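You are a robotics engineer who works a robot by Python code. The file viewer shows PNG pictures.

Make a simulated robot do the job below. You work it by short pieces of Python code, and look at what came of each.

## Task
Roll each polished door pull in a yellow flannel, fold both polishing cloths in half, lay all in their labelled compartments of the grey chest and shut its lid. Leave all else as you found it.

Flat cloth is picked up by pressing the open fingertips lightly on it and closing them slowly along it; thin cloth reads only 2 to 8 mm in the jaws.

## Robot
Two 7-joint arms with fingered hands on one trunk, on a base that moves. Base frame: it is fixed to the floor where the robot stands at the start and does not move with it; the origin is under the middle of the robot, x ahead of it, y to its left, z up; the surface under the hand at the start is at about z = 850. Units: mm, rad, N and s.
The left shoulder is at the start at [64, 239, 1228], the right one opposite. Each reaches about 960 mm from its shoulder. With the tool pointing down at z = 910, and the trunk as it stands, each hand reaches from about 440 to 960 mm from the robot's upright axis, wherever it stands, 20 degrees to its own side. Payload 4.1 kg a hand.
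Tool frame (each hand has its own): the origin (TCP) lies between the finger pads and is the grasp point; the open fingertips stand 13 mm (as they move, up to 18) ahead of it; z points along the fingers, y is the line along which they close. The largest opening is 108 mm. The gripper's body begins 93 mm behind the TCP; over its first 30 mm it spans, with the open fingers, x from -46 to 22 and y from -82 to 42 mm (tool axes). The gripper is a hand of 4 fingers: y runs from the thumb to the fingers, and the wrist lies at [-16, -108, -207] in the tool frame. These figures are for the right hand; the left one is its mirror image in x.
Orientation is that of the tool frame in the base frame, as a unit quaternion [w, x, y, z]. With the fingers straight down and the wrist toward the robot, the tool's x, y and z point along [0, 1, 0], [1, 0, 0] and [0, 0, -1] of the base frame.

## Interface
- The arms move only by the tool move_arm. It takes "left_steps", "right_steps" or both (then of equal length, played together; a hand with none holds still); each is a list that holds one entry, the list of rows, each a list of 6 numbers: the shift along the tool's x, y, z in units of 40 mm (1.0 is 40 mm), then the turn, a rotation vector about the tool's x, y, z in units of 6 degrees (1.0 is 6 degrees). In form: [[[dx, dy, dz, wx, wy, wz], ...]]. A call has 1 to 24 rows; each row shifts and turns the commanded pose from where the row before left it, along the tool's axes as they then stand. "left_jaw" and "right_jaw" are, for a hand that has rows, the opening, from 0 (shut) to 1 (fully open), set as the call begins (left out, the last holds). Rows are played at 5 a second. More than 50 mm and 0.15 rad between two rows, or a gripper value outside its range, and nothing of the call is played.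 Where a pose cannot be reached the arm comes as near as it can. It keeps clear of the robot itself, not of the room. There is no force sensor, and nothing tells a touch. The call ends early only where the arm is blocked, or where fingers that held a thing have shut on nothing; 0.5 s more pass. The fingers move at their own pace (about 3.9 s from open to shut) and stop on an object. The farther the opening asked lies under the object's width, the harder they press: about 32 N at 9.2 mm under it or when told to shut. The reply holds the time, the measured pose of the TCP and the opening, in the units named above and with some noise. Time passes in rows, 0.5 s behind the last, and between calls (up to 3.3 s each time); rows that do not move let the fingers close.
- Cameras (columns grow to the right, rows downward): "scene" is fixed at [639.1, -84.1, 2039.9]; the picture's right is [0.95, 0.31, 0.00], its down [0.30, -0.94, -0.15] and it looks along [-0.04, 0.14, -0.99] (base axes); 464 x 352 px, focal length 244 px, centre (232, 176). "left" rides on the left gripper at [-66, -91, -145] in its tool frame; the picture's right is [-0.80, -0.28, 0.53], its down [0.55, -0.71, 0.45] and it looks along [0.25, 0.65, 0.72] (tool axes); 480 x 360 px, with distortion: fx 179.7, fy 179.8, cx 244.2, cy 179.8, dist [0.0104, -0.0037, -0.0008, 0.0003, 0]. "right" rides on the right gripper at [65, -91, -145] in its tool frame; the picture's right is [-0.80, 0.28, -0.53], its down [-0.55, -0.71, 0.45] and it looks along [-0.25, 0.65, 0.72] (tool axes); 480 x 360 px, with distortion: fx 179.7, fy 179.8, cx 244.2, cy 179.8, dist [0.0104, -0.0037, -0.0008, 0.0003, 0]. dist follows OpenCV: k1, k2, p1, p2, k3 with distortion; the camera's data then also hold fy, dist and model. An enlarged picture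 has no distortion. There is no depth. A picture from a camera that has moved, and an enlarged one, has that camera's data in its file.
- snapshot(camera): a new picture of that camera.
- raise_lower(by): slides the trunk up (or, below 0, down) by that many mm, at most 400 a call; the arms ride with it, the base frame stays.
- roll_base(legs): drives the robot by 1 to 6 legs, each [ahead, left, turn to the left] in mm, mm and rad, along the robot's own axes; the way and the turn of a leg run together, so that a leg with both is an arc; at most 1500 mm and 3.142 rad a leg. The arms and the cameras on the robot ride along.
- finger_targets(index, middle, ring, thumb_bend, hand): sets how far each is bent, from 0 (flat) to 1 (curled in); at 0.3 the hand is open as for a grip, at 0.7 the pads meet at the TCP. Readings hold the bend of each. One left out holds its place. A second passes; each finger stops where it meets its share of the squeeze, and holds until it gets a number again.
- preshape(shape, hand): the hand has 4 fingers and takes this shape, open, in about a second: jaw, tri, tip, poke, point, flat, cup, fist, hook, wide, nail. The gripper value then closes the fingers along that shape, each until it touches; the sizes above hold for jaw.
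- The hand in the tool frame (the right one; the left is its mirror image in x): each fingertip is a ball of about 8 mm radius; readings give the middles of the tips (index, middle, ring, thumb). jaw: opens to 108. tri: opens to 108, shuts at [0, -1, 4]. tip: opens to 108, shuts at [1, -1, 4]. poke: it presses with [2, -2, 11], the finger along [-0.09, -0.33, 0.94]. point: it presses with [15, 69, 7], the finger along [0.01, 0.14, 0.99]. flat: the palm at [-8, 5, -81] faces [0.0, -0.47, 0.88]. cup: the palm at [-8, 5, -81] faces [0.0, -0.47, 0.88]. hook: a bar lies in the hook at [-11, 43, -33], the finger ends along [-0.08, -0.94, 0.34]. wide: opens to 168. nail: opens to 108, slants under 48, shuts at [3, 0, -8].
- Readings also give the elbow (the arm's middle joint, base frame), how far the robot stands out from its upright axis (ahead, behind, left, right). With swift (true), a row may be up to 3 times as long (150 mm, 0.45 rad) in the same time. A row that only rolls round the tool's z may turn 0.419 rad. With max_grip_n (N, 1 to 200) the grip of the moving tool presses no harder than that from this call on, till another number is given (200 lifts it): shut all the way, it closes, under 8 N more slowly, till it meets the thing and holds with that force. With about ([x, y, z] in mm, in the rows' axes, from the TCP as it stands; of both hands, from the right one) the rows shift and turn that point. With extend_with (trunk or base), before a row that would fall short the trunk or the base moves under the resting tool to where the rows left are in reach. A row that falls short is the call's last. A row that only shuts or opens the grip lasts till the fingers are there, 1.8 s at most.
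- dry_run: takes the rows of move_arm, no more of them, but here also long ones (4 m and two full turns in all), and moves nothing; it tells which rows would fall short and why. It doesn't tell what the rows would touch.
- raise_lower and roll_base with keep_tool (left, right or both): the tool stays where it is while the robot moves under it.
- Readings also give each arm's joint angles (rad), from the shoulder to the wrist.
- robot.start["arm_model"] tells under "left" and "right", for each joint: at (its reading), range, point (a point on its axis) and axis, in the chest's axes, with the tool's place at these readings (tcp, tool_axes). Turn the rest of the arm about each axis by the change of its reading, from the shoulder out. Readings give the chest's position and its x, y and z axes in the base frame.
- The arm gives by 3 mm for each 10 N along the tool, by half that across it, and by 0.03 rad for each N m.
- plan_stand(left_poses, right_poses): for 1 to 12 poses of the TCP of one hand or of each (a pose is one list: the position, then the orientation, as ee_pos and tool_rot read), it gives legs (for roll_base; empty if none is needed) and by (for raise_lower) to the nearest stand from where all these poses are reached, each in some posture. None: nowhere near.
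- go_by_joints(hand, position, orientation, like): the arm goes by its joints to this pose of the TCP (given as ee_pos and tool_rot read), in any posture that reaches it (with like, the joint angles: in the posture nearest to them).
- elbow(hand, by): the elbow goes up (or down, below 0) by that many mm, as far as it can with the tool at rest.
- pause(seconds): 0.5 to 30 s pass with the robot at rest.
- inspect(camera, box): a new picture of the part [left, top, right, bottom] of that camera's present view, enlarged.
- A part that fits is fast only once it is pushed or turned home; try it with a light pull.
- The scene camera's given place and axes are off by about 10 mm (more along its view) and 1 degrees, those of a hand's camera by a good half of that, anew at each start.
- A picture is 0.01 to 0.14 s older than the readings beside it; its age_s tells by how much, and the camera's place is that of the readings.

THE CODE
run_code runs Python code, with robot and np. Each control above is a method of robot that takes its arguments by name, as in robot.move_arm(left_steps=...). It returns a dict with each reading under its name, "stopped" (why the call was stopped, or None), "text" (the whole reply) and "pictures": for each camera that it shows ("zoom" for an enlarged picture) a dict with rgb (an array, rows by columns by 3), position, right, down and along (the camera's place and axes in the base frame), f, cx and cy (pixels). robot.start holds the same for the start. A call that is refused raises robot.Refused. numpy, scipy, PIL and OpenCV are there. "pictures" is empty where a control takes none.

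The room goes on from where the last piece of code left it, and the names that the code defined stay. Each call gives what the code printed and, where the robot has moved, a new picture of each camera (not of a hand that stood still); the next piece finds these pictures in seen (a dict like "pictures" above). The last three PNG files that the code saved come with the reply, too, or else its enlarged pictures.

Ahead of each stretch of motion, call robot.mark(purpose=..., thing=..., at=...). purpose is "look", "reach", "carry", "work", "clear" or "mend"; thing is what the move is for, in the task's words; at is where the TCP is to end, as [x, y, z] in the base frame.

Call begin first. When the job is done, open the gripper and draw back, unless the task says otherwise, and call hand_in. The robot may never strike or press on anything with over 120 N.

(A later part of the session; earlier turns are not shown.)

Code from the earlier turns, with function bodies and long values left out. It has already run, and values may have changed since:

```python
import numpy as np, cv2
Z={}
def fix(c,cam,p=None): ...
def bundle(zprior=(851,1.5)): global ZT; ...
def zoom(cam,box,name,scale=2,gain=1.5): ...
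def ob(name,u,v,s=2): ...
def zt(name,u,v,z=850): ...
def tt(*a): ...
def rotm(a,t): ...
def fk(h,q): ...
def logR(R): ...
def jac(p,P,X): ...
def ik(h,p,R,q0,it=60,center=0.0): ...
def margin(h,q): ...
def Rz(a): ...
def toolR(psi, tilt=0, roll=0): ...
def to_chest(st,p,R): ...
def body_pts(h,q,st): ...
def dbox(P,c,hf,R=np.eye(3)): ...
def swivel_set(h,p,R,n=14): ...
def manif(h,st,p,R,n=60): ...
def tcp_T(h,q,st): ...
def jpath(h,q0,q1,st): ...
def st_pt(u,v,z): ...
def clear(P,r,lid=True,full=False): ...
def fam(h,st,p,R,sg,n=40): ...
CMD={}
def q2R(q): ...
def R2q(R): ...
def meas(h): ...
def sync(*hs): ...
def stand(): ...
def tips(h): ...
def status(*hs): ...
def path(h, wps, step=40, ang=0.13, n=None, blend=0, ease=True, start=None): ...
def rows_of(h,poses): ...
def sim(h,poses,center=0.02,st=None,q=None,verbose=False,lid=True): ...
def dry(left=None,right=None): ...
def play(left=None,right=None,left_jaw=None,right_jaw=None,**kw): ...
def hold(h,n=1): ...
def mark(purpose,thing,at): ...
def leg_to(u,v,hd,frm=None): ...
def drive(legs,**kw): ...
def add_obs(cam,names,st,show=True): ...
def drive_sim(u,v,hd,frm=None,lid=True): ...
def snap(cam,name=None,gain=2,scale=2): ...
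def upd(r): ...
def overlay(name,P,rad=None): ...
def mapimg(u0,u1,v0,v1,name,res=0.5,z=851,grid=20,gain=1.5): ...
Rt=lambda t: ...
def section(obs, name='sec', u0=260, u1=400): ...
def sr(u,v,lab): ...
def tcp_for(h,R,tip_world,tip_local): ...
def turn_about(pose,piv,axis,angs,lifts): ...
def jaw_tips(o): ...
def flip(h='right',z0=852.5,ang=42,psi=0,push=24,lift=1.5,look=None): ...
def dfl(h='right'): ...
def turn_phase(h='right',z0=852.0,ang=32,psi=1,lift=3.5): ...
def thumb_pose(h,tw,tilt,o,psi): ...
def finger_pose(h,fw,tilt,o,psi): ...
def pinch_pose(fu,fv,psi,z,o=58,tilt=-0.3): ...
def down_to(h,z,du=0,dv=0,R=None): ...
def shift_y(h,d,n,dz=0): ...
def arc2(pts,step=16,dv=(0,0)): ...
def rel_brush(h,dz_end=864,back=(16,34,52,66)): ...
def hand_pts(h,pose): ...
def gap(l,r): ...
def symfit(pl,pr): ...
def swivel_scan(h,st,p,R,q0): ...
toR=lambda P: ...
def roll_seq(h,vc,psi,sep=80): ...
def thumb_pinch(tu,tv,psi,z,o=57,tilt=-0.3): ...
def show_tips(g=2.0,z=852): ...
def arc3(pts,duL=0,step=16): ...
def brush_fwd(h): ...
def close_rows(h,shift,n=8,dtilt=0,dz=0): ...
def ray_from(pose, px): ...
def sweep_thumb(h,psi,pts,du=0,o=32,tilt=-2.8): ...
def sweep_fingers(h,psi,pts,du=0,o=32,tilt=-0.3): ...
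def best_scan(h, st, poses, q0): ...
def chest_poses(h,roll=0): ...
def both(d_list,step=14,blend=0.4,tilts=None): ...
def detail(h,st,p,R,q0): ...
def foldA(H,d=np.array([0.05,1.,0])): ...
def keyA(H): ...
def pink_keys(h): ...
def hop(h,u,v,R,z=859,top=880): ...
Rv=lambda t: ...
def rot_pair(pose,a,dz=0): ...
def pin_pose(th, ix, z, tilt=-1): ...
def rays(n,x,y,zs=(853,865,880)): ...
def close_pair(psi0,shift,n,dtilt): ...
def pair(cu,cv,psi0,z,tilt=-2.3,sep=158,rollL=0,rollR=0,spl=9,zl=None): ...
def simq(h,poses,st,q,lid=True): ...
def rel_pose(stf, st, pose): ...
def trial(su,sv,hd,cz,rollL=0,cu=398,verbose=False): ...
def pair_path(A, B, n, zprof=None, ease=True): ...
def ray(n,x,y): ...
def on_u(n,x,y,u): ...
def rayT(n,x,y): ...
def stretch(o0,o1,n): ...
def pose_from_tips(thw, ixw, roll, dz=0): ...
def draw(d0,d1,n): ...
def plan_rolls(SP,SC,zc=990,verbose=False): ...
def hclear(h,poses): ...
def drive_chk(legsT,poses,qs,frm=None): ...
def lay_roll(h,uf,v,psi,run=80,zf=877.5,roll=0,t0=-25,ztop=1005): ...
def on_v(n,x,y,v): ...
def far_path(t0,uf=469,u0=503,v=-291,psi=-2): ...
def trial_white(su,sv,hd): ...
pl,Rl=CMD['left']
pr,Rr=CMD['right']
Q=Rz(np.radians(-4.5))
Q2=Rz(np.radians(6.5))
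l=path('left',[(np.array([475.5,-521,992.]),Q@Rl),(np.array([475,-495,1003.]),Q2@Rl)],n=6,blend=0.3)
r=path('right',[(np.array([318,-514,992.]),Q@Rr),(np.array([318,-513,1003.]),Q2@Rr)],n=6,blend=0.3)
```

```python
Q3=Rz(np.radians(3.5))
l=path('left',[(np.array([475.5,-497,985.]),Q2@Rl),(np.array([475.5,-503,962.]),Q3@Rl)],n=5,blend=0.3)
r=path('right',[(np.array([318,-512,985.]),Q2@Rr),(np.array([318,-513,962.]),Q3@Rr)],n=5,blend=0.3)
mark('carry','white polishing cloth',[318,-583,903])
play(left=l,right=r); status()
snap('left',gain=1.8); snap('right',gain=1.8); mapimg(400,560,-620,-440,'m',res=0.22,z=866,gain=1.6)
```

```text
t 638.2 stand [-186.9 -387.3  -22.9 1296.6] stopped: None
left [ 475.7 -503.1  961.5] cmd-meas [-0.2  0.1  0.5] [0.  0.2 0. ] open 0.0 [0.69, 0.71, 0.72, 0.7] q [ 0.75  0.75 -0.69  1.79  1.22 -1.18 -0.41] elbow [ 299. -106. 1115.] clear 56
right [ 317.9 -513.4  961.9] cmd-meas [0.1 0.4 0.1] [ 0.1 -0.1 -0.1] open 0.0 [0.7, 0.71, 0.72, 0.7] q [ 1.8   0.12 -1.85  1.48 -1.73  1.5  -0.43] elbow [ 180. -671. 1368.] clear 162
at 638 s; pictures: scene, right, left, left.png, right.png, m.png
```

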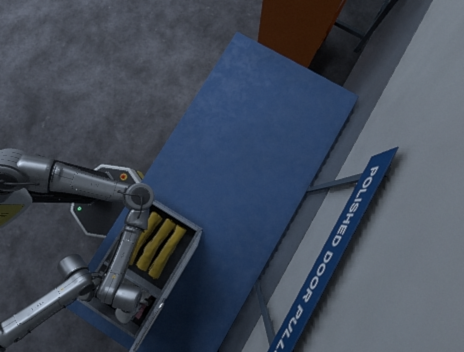

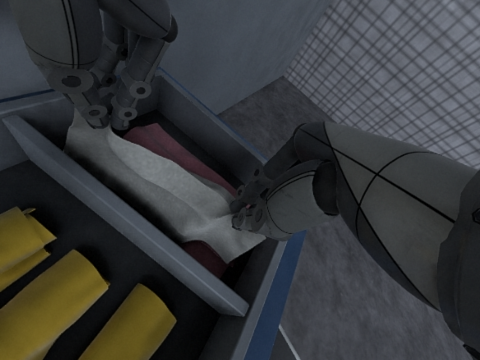

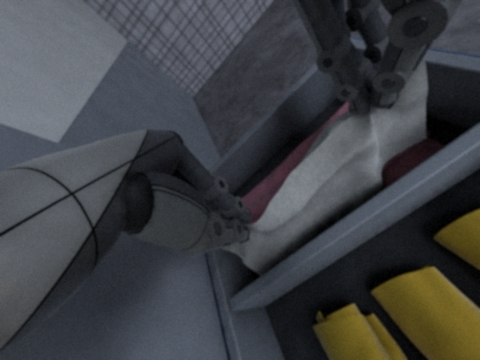

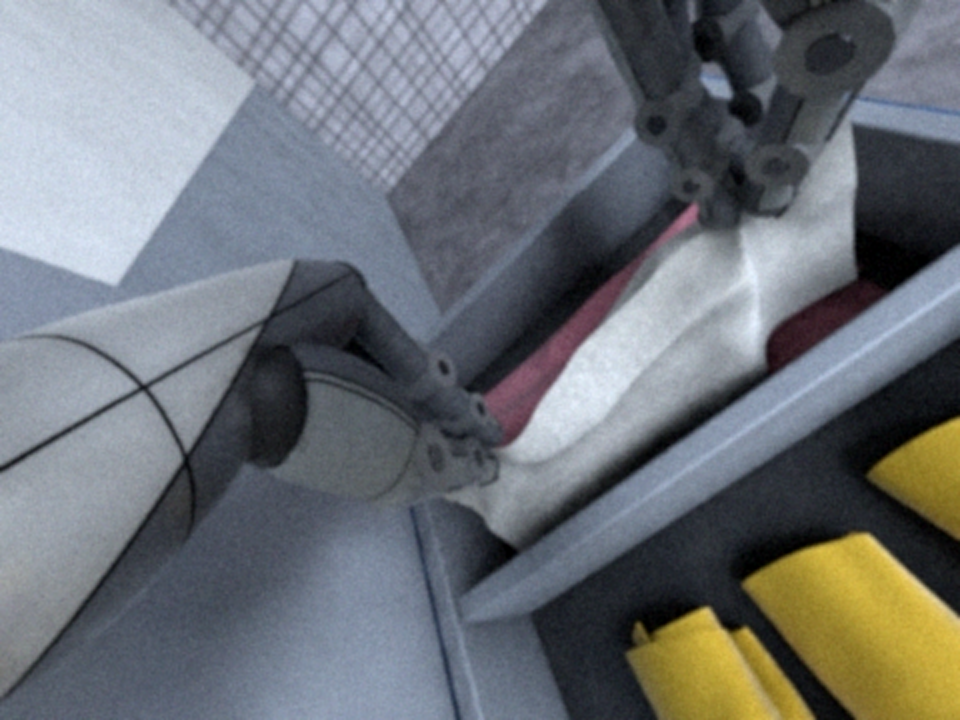

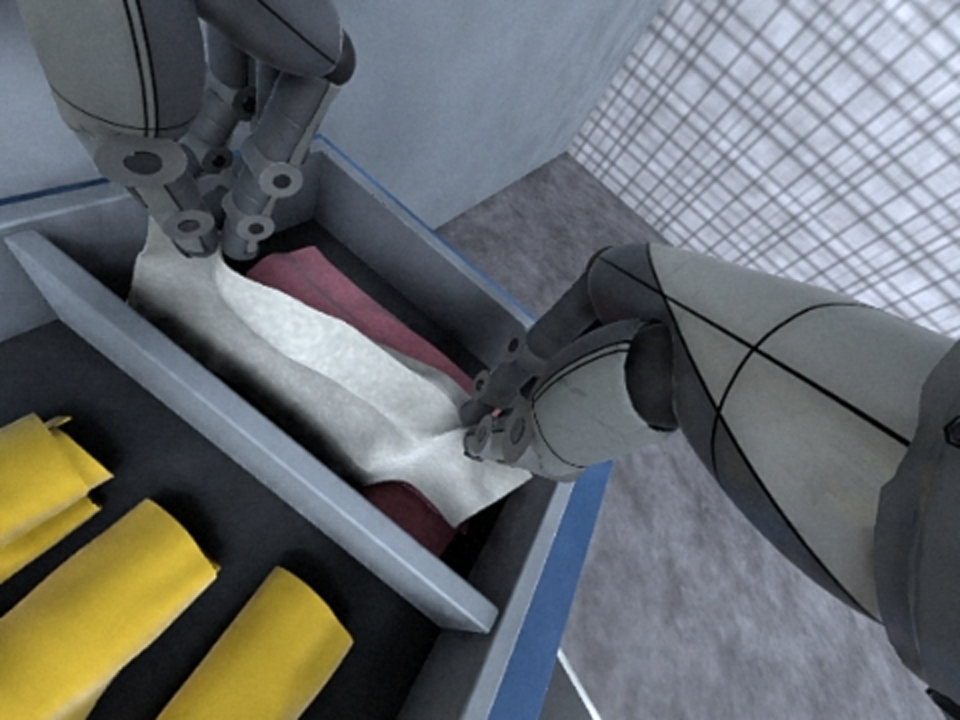

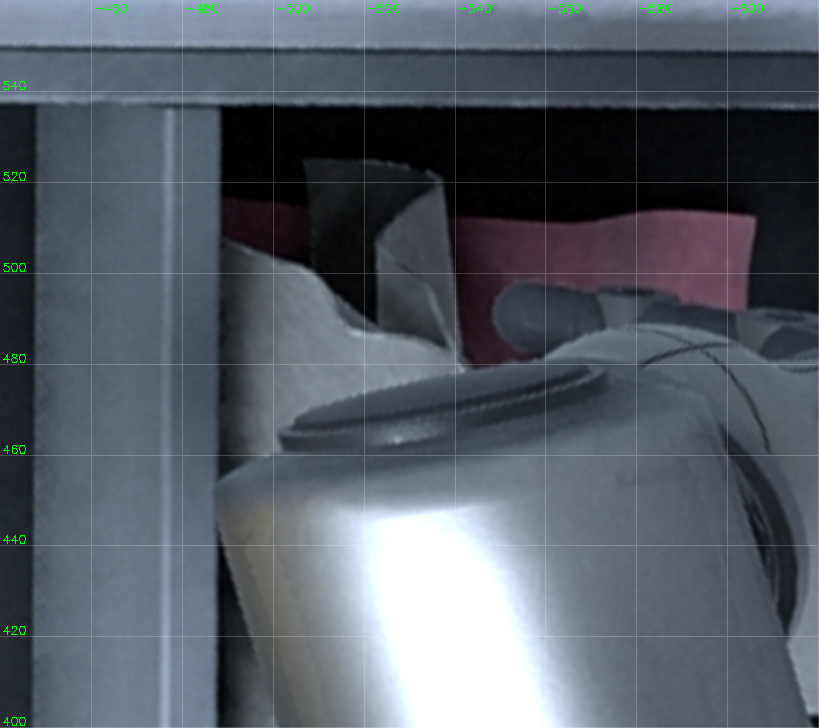

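```python
status()
snap('left'); snap('right'); mapimg(220,600,-680,-400,'m')
```

```text
t 638.2 stand [-186.9 -387.3  -22.9 1296.6] stopped: None
left [ 475.7 -503.1  961.5] cmd-meas [-0.2  0.1  0.5] [0.  0.2 0. ] open 0.0 [0.69, 0.71, 0.72, 0.7] q [ 0.75  0.75 -0.69  1.79  1.22 -1.18 -0.41] elbow [ 299. -106. 1115.] clear 56
right [ 317.9 -513.4  961.9] cmd-meas [0.1 0.4 0.1] [ 0.1 -0.1 -0.1] open 0.0 [0.7, 0.71, 0.72, 0.7] q [ 1.8   0.12 -1.85  1.48 -1.73  1.5  -0.43] elbow [ 180. -671. 1368.] clear 162
at 638 s; pictures: left.png, right.png, m.png
```

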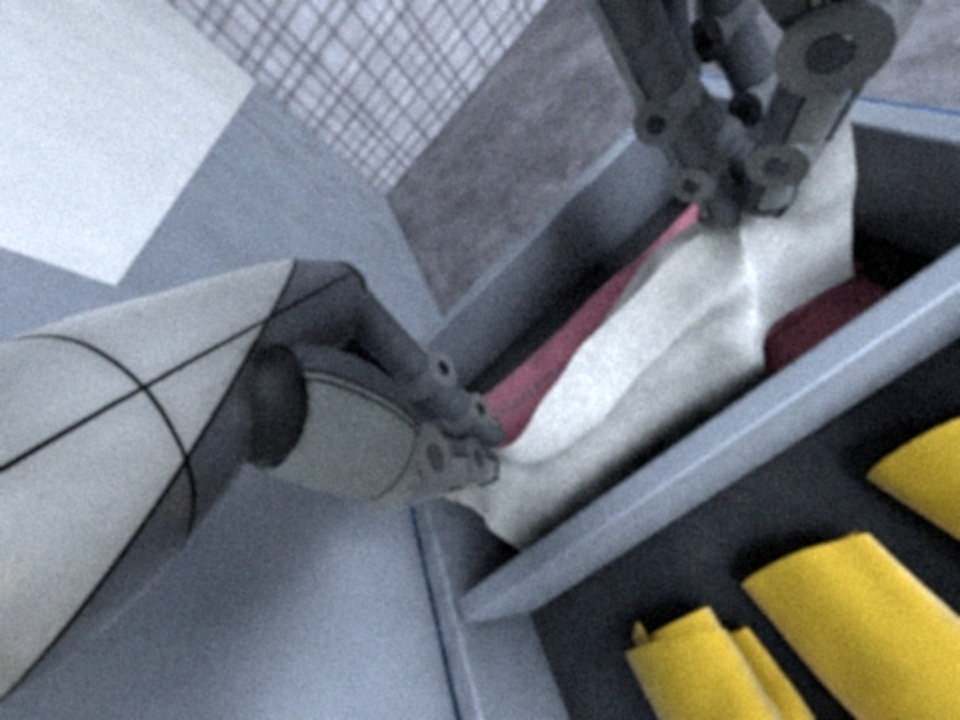

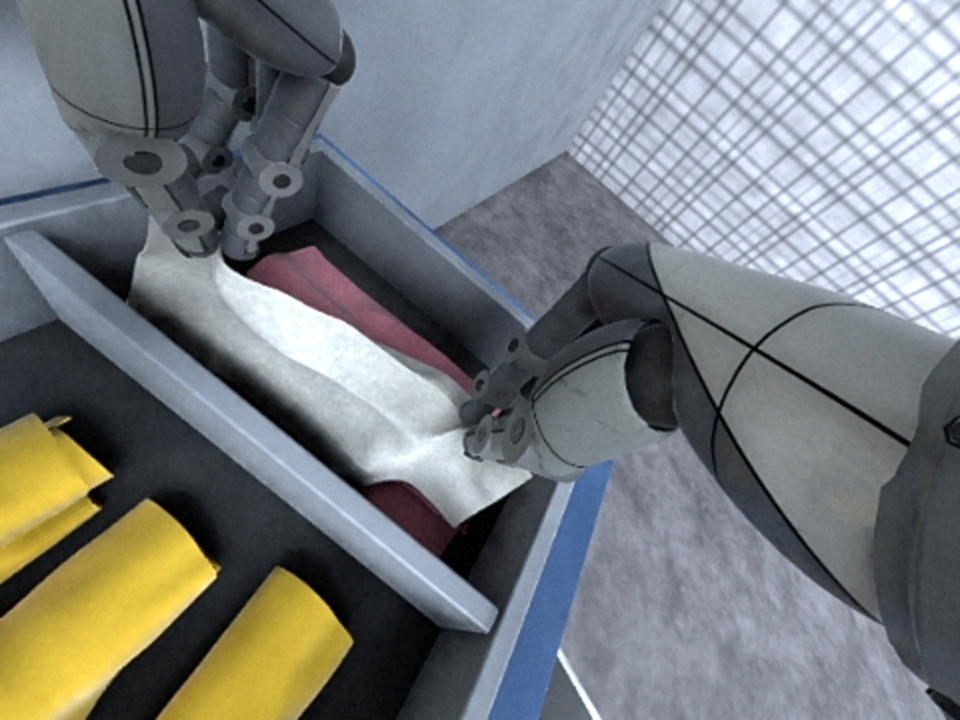

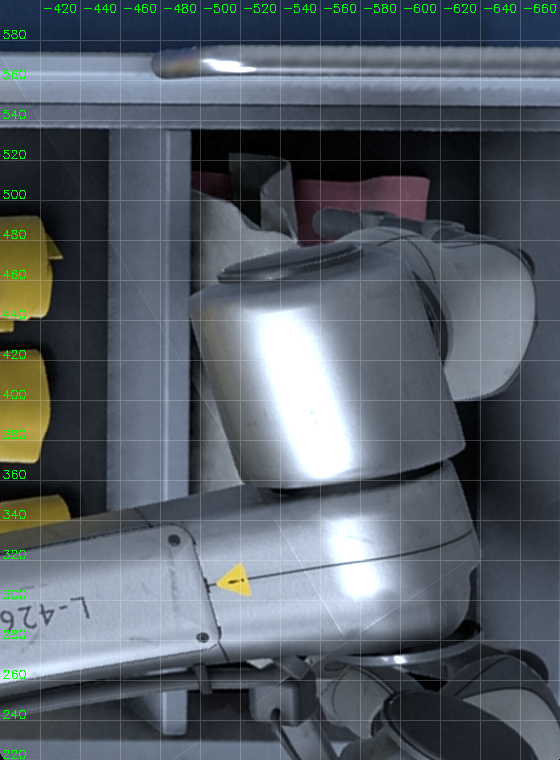

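```python
print(CMD['left'][0],CMD['right'][0])
Rl1=Rz(np.radians(1.5))@Rl; Rr1=Rz(np.radians(1.5))@Rr
l=path('left',[((475.5,-533,947),Rl1),((475.5,-560,925),Rl),((475.5,-578,910),Rl)],step=12,blend=0.5)
r=path('right',[((318,-538,946),Rr1),((318,-561,924),Rr),((318,-577,910),Rr)],step=12,blend=0.5,n=len(l))
sim('left',l,center=0);sim('right',r,center=0);print(len(l),hclear('left',l),hclear('right',r),min(gap(a,b) for a,b in zip(l,r)))
dry(left=l,right=r)
```

```text
[ 475.5 -503.   962. ] [ 318. -513.  962.]
left sim rows 9 err 0.001 min clear 43.0 min margin 0.75 q end [ 0.81  0.56 -0.78  1.55  1.18 -1.11 -0.52]
right sim rows 9 err 0.0 min clear 106.0 min margin 0.51 q end [ 1.7   0.18 -1.95  1.47 -1.8   1.43 -0.4 ]
Traceback (most recent call last):
  File "code299", line 5, in <module>
    sim('left',l,center=0);sim('right',r,center=0);print(len(l),hclear('left',l),hclear('right',r),min(gap(a,b) for a,b in zip(l,r)))
                                                                                                   ~~~^^^^^^^^^^^^^^^^^^^^^^^^^^^^^^
  File "code299", line 5, in <genexpr>
    sim('left',l,center=0);sim('right',r,center=0);print(len(l),hclear('left',l),hclear('right',r),min(gap(a,b) for a,b in zip(l,r)))
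                                                                                                       ~~~^^^^^
  File "code90", line 9, in gap
    A,ra=hand_pts('left',a); B,rb=hand_pts('right',b)
         ~~~~~~~~^^^^^^^^^^
  File "code90", line 3, in hand_pts
    p,R=pose; sx=1 if h=='right' else -1
    ^^^
ValueError: too many values to unpack (expected 2)
at 638 s; pictures: none, as the robot has not moved
```

```python
print(gap(l,r))
mark('carry','white polishing cloth',(475.5,-578,910))
play(left=l,right=r)
status()
snap('left'); snap('right'); mapimg(400,560,-640,-440,'m',z=870)
```

```text
[16. 16. 16. 15. 15. 15. 16. 16. 16.]
t 640.7 stand [-186.7 -388.3  -22.9 1296.6] stopped: None
left [ 475.7 -577.6  910.2] cmd-meas [-0.2 -0.4 -0.2] [-0.  -0.   0.2] open 0.0 [0.69, 0.71, 0.72, 0.7] q [ 0.82  0.57 -0.78  1.56  1.18 -1.12 -0.51] elbow [ 301. -178. 1097.] clear 45
right [ 317.9 -577.8  910.3] cmd-meas [ 0.1  0.8 -0.3] [ 0.1  0.  -0.2] open 0.0 [0.7, 0.71, 0.72, 0.7] q [ 1.71  0.19 -1.94  1.48 -1.81  1.43 -0.39] elbow [ 178. -709. 1338.] clear 110
at 641 s; pictures: scene, right, left, left.png, right.png, m.png
```

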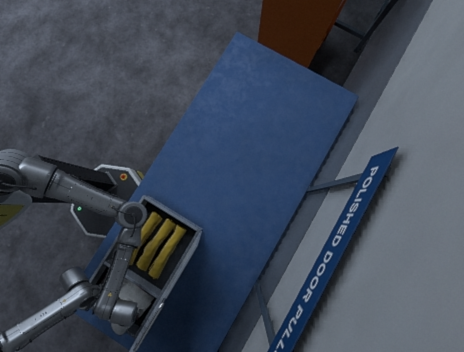

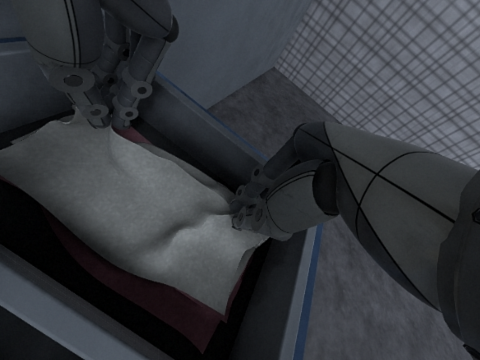

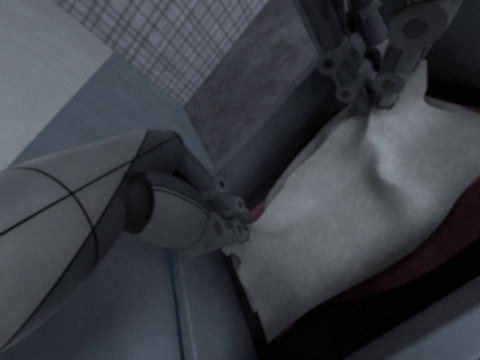

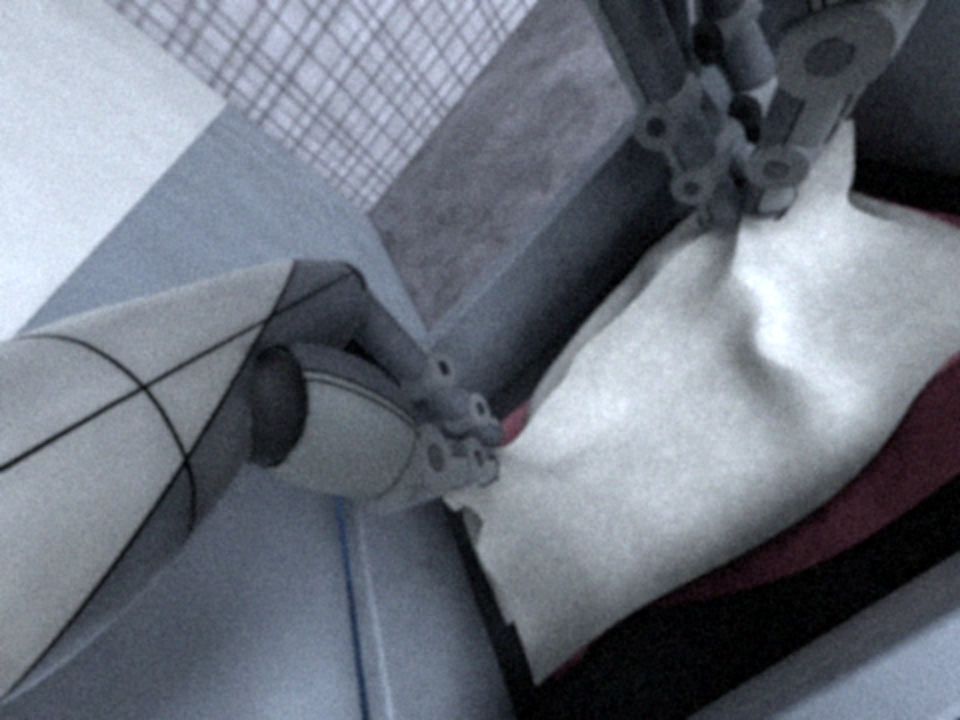

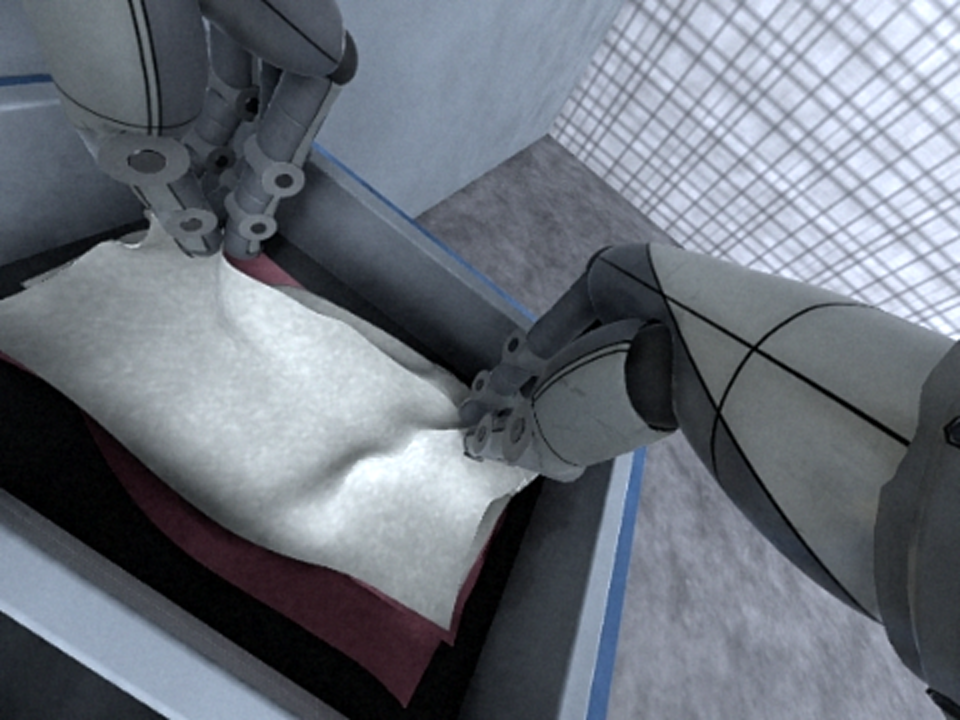

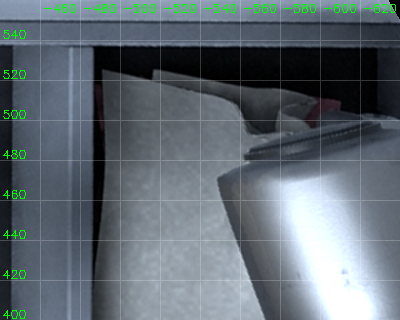

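```python
zoom('right',(150,220,290,360),'a',gain=2.5); zoom('left',(200,230,330,360),'b',gain=2.5); zoom('right',(200,190,300,290),'c',gain=2.5)
for n,px in (('right',(225,314)),('right',(226,322)),('right',(203,353)),('left',(268,342)),('left',(254,312))):
    print(n,px,zt(n,px[0]*2,px[1]*2,866).round())
```

```text
right (225, 314) [ 280. -505.  866.]
right (226, 322) [ 276. -501.  866.]
right (203, 353) [ 284. -475.  866.]
left (268, 342) [ 521. -496.  866.]
left (254, 312) [ 523. -520.  866.]
at 641 s; pictures: a.png, b.png, c.png
```

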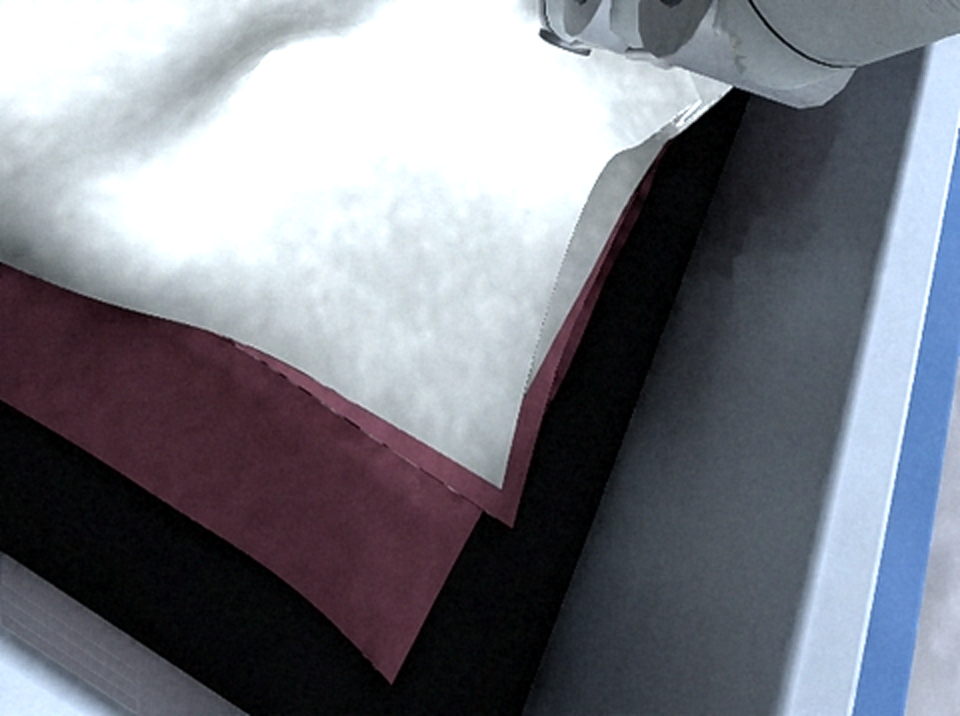

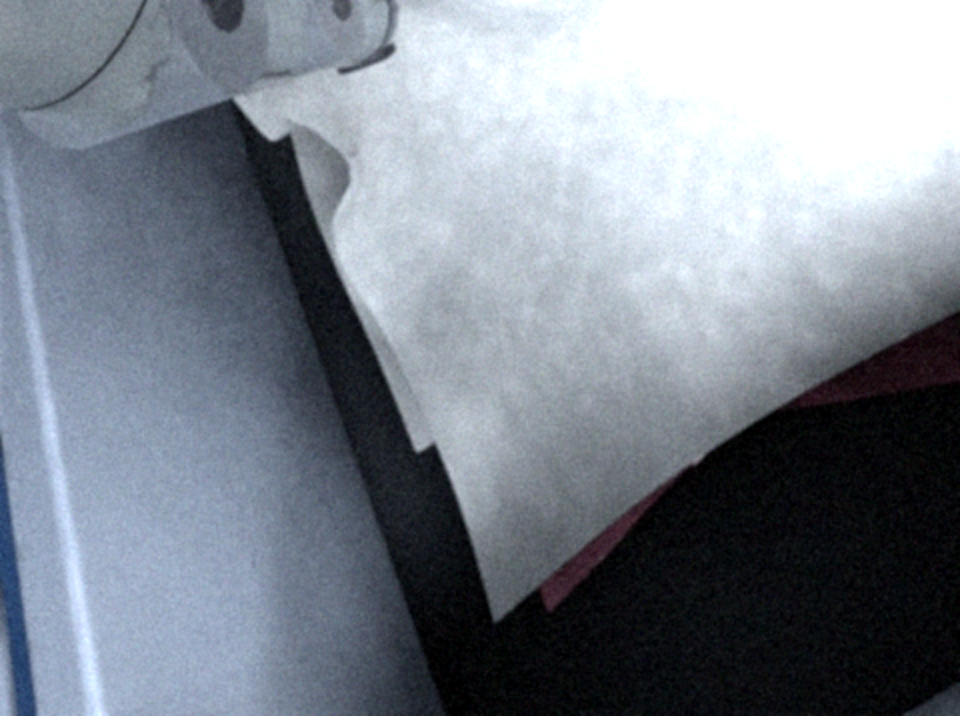

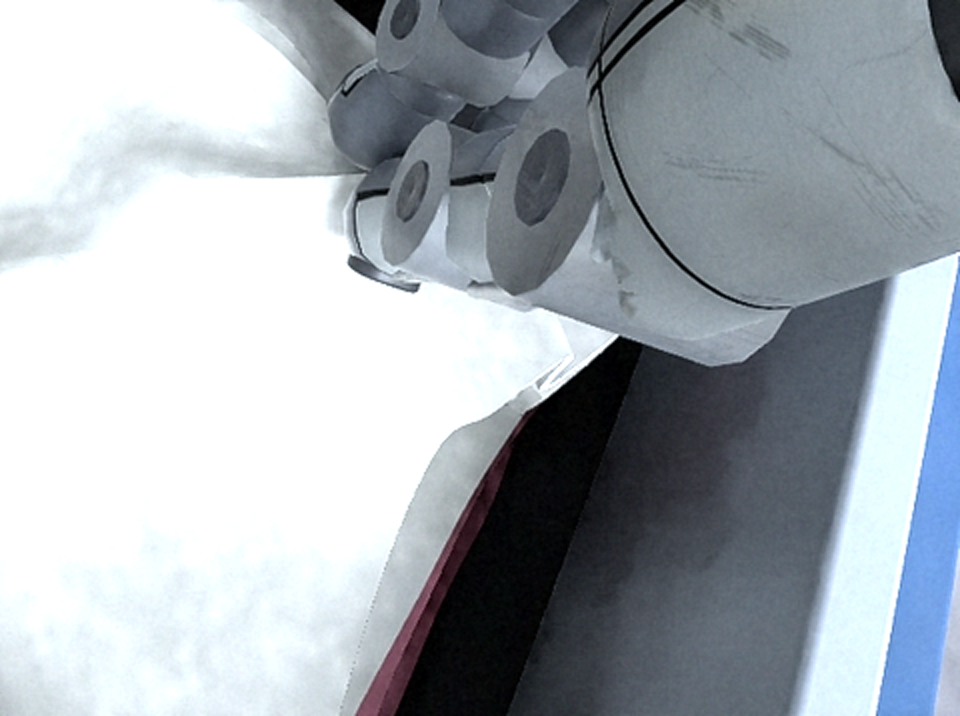

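```python
l=path('left',[((475.5,-585.5,902),Rl@rotm([1,0,0],np.radians(-3)))],n=3)
r=path('right',[((318,-579,900),Rr@rotm([1,0,0],np.radians(-2)))],n=3)
print(gap(l,r)); sim('left',l,center=0); sim('right',r,center=0)
mark('carry','white polishing cloth',(475.5,-585.5,902))
play(left=l,right=r)
status()
snap('left'); snap('right'); mapimg(440,560,-640,-440,'m',z=866)
```

```text
[16. 17. 18.]
left sim rows 3 err 0.001 min clear 40.0 min margin 0.91 q end [ 0.79  0.55 -0.77  1.52  1.21 -1.07 -0.57]
right sim rows 3 err 0.0 min clear 93.0 min margin 0.55 q end [ 1.69  0.15 -1.96  1.44 -1.82  1.45 -0.39]
t 641.8 stand [-186.7 -388.3  -22.9 1296.6] stopped: None
left [ 476.  -585.2  902.1] cmd-meas [-0.5 -0.3 -0.1] [-0.2 -0.1 -0. ] open 0.0 [0.69, 0.71, 0.72, 0.7] q [ 0.8   0.55 -0.77  1.54  1.2  -1.08 -0.55] elbow [ 298. -180. 1090.] clear 42
right [ 318.  -579.7  899.8] cmd-meas [0.  0.7 0.2] [-0.1  0.1  0. ] open 0.0 [0.7, 0.71, 0.72, 0.7] q [ 1.7   0.16 -1.96  1.45 -1.82  1.45 -0.38] elbow [ 180. -701. 1328.] clear 98
at 642 s; pictures: scene, right, left, left.png, right.png, m.png
```

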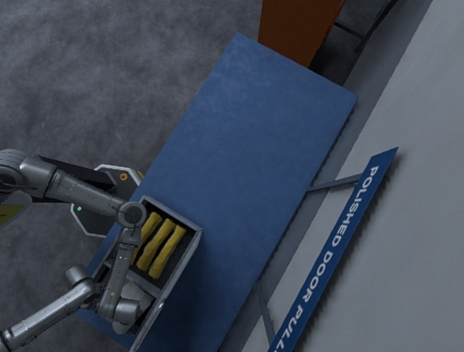

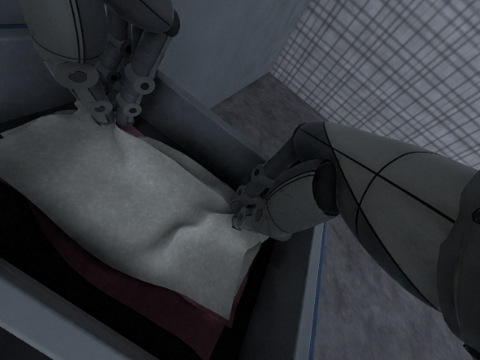

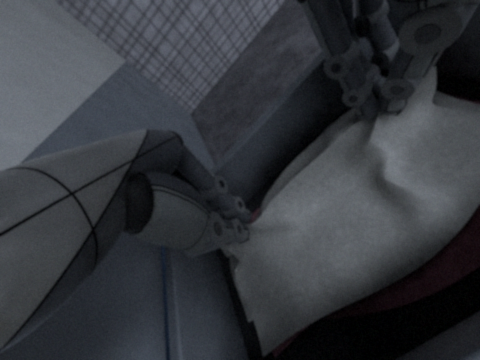

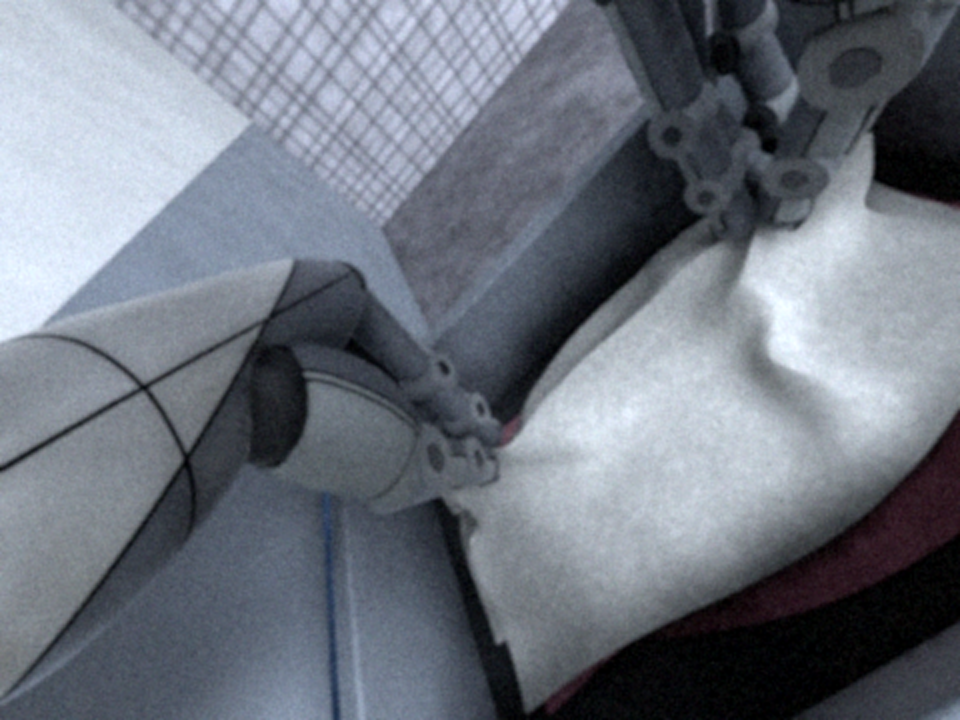

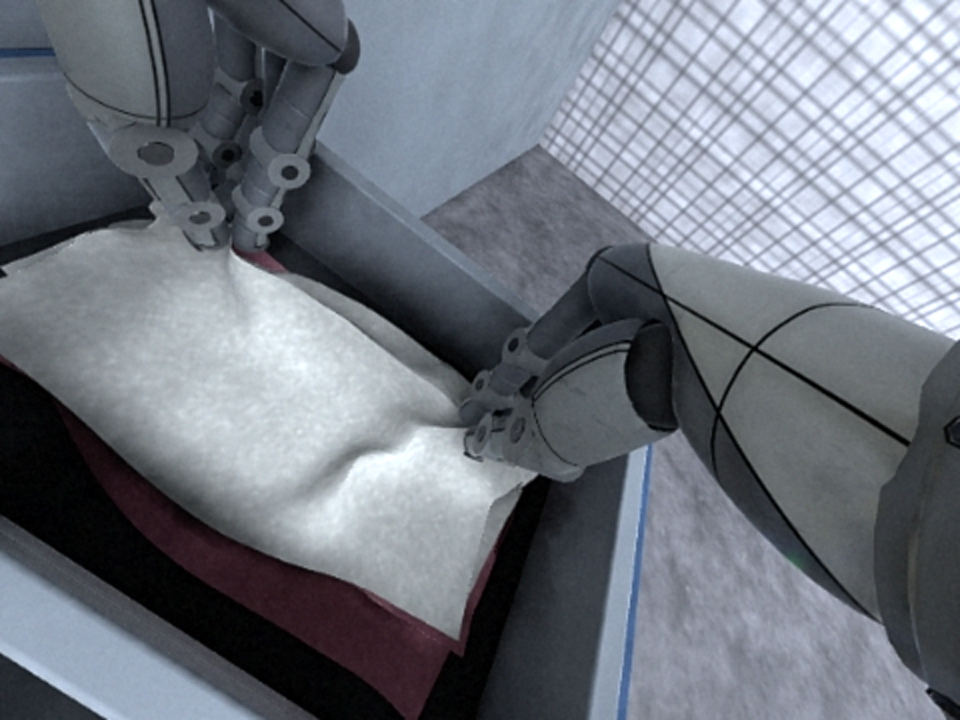

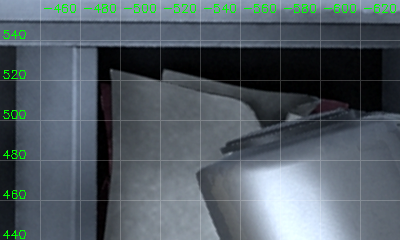

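```python
mark('clear','white polishing cloth',(475,-575,950))
l,r=both([(0,4,3),(0,6,8)],step=2.2,blend=0)
l2=path('left',[((475.5,-577,922),None),((475,-575,950),None)],step=14,start=l[-1],blend=0.3)
r2=path('right',[((318,-571,920),None),((318,-569,948),None)],n=len(l2),start=r[-1],blend=0.3)
print(len(l),len(l2))
play(left=l+l2,right=r+r2,left_jaw=24/108,right_jaw=24/108)
status()
snap('left'); snap('right'); mapimg(440,560,-640,-440,'m',z=866)
```

```text
6 4
t 644.2 stand [-186.8 -388.   -22.9 1296.5] stopped: None
left [ 475.2 -574.4  950.3] cmd-meas [-0.2 -0.6 -0.3] [-0.2 -0.1 -0. ] open 25.6 [0.61, 0.61, 0.61, 0.6] q [ 0.83  0.61 -0.73  1.64  1.23 -1.14 -0.49] elbow [ 308. -165. 1108.] clear 48
right [ 317.8 -569.3  948. ] cmd-meas [0.2 0.3 0. ] [-0.1  0.1  0. ] open 24.6 [0.61, 0.61, 0.61, 0.61] q [ 1.77  0.19 -1.91  1.51 -1.76  1.5  -0.39] elbow [ 177. -702. 1363.] clear 145
at 644 s; pictures: scene, right, left, left.png, right.png, m.png
```

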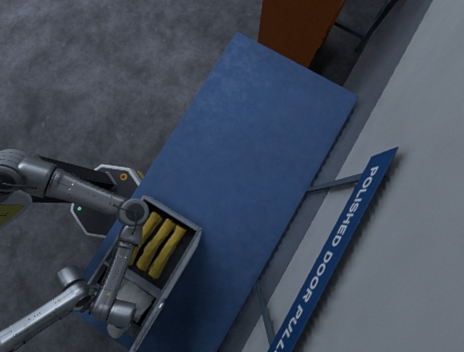

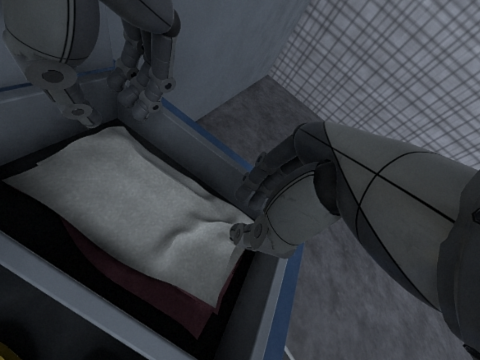

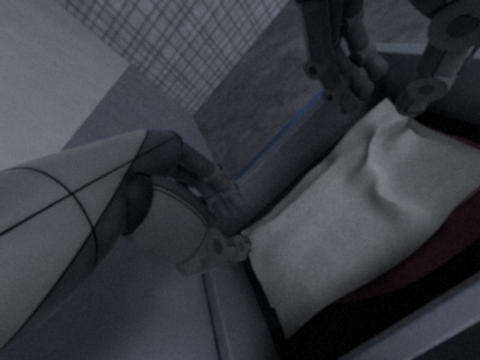

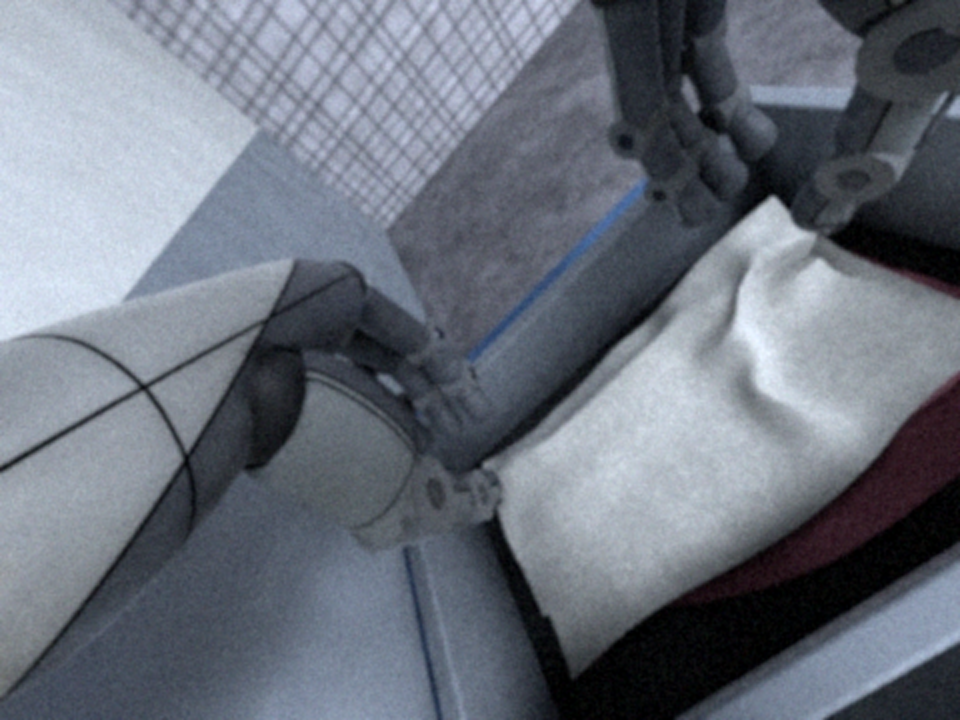

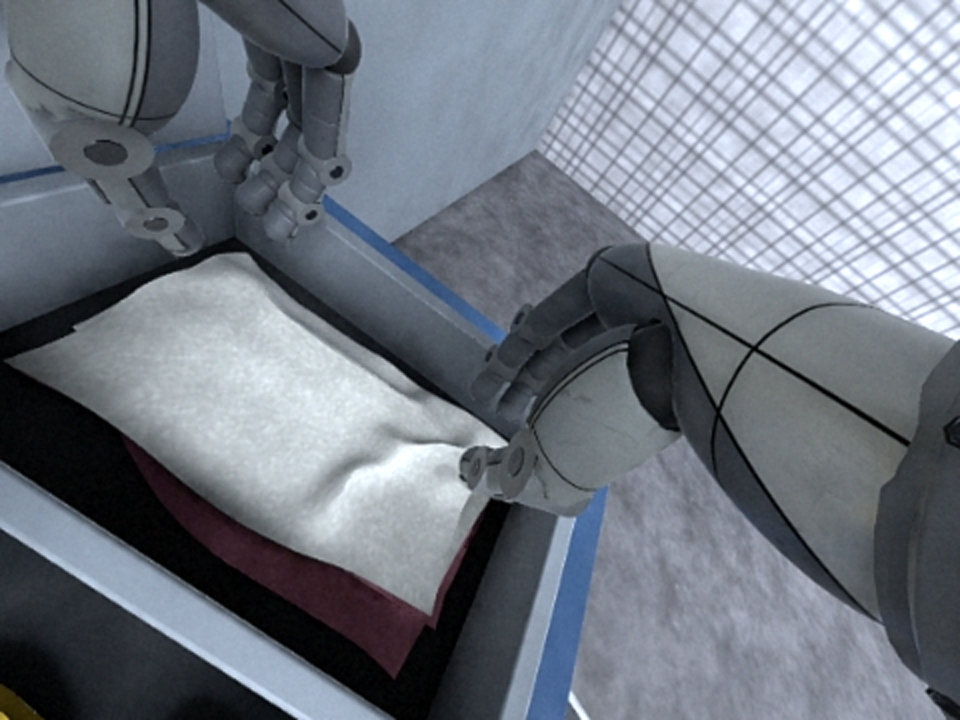

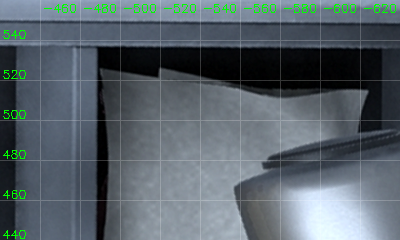

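```python
zoom('right',(0,110,140,215),'a',gain=2.0); zoom('right',(160,190,300,345),'b',gain=2.0); zoom('left',(340,80,480,200),'c',gain=2.0)
print('top back',tt(('right',2,360),('left',573,680)))
print('bot back',tt(('right',75,328),('left',540,615)))
print('fold back',tt(('right',247,252),('left',483,464)))
```

```text
top back (array([ 520.1, -492.4,  870.1]), array([0.1, 0.1]))
bot back (array([ 530.6, -525.1,  855.1]), array([0.7, 0.7]))
fold back (array([ 512.9, -617.8,  875.5]), array([0.6, 0.6]))
at 644 s; pictures: a.png, b.png, c.png
```

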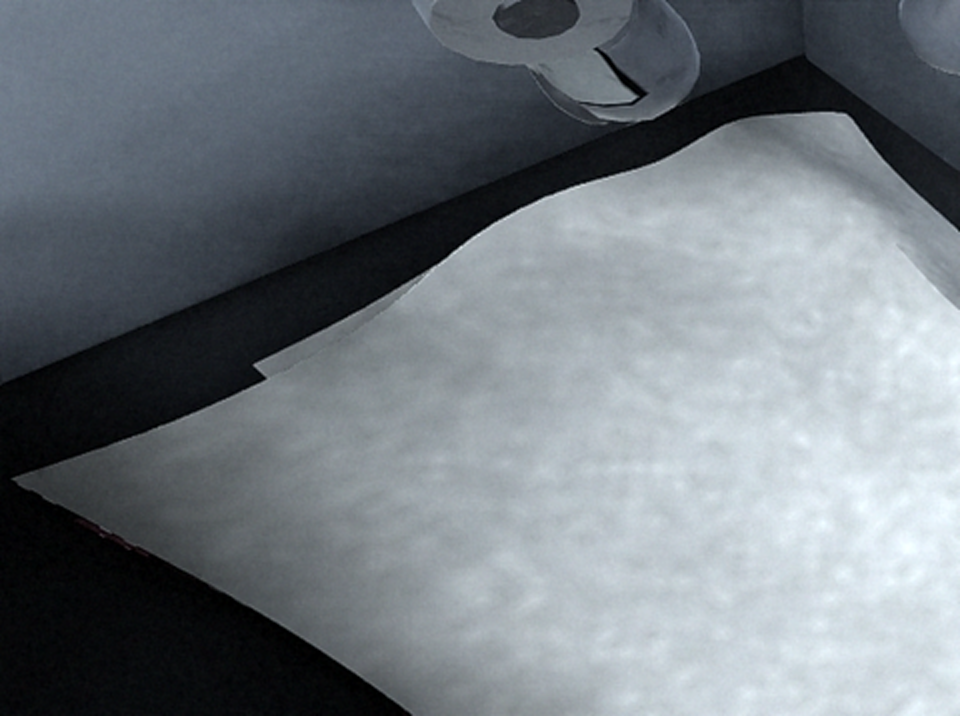

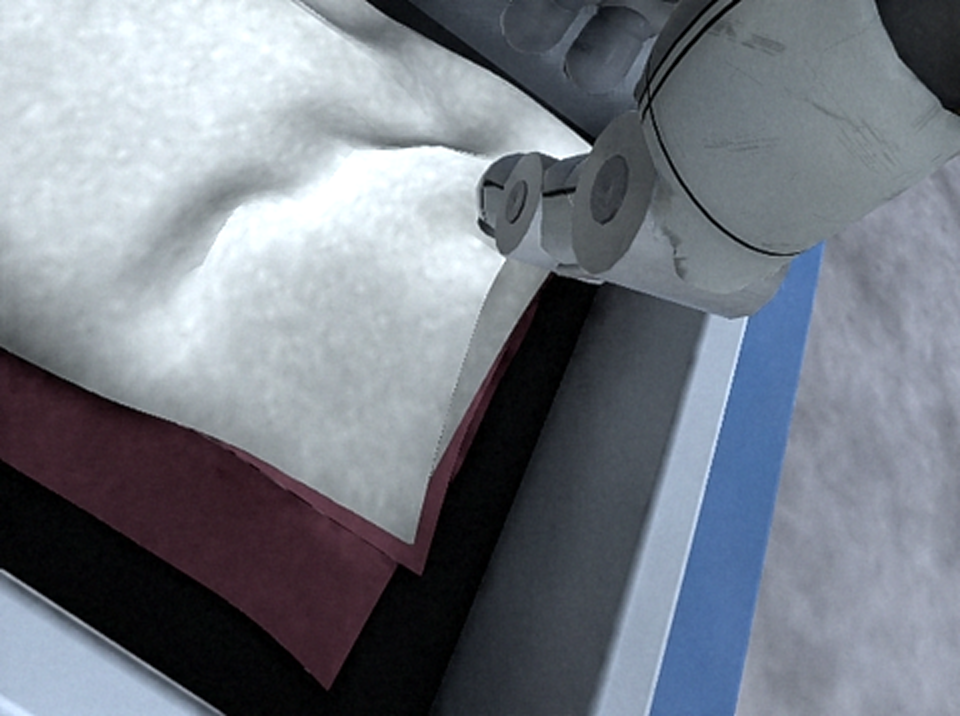

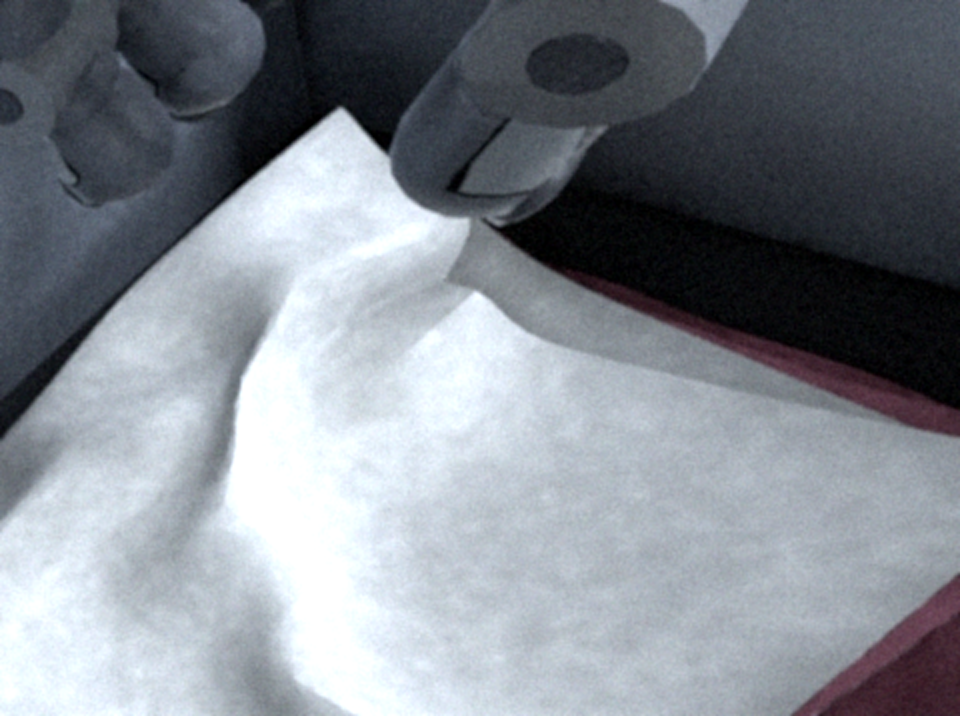

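```python
for px in [(476,290),(448,280),(470,220),(342,106),(550,342),(870,415)]:
    o,d=rayT('c',*px)
    print(px,[ (o+d*(u-o[0])/d[0]).round() for u in (280,290,300)])
print(tt(('c',228,495),('b',228,212)), tt(('c',243,378),('b',350,150)))
mapimg(240,560,-660,-440,'m',z=866)
```

```text
(476, 290) [array([ 280., -580.,  857.]), array([ 290., -571.,  875.]), array([ 300., -562.,  892.])]
(448, 280) [array([ 280., -585.,  857.]), array([ 290., -576.,  875.]), array([ 300., -567.,  892.])]
(470, 220) [array([ 280., -580.,  877.]), array([ 290., -572.,  892.]), array([ 300., -563.,  908.])]
(342, 106) [array([ 280., -602.,  896.]), array([ 290., -592.,  911.]), array([ 300., -581.,  925.])]
(550, 342) [array([ 280., -567.,  850.]), array([ 290., -559.,  868.]), array([ 300., -552.,  885.])]
(870, 415) [array([ 280., -524.,  861.]), array([ 290., -520.,  878.]), array([ 300., -516.,  895.])]
(array([ 362.8, -522.6,  951.4]), array([10.4, 10.4])) (array([ 349.2, -543.1,  941.8]), array([4.9, 4.9]))
at 644 s; pictures: m.png
```

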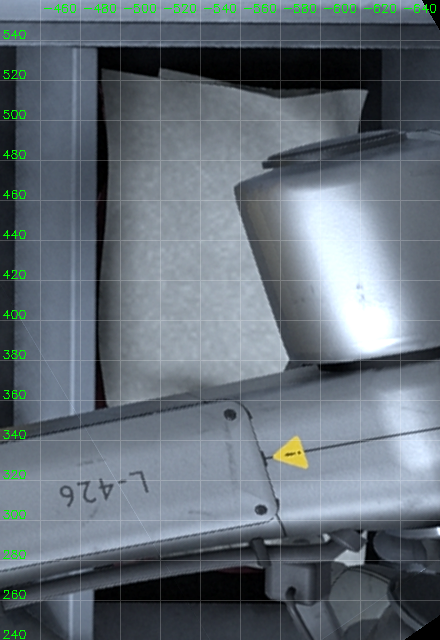

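```python
print(list(Z.keys()))
zoom('scene',(110,235,210,352),'a',gain=2.0); zoom('scene',(140,270,200,330),'b',gain=2.0); zoom('scene',(120,310,180,352),'c',gain=2.0)
```

```text
['pullsR', 'pullL', 'chest', 'r1', 'l1', 'lid', 'body', 'rhand', 'hinge', 'r2', 'r3', 'col', 'chest1', 'l2', 's2', 'l3', 'right', 'left', 'L', 'R', 'L0', 'Lz', 'Rz', 'S1', 'S2', 'R0', 'Rz2', 'scene', 'zl', 'zr', 'za', 'a', 'b', 'c']
at 644 s; pictures: a.png, b.png, c.png
```

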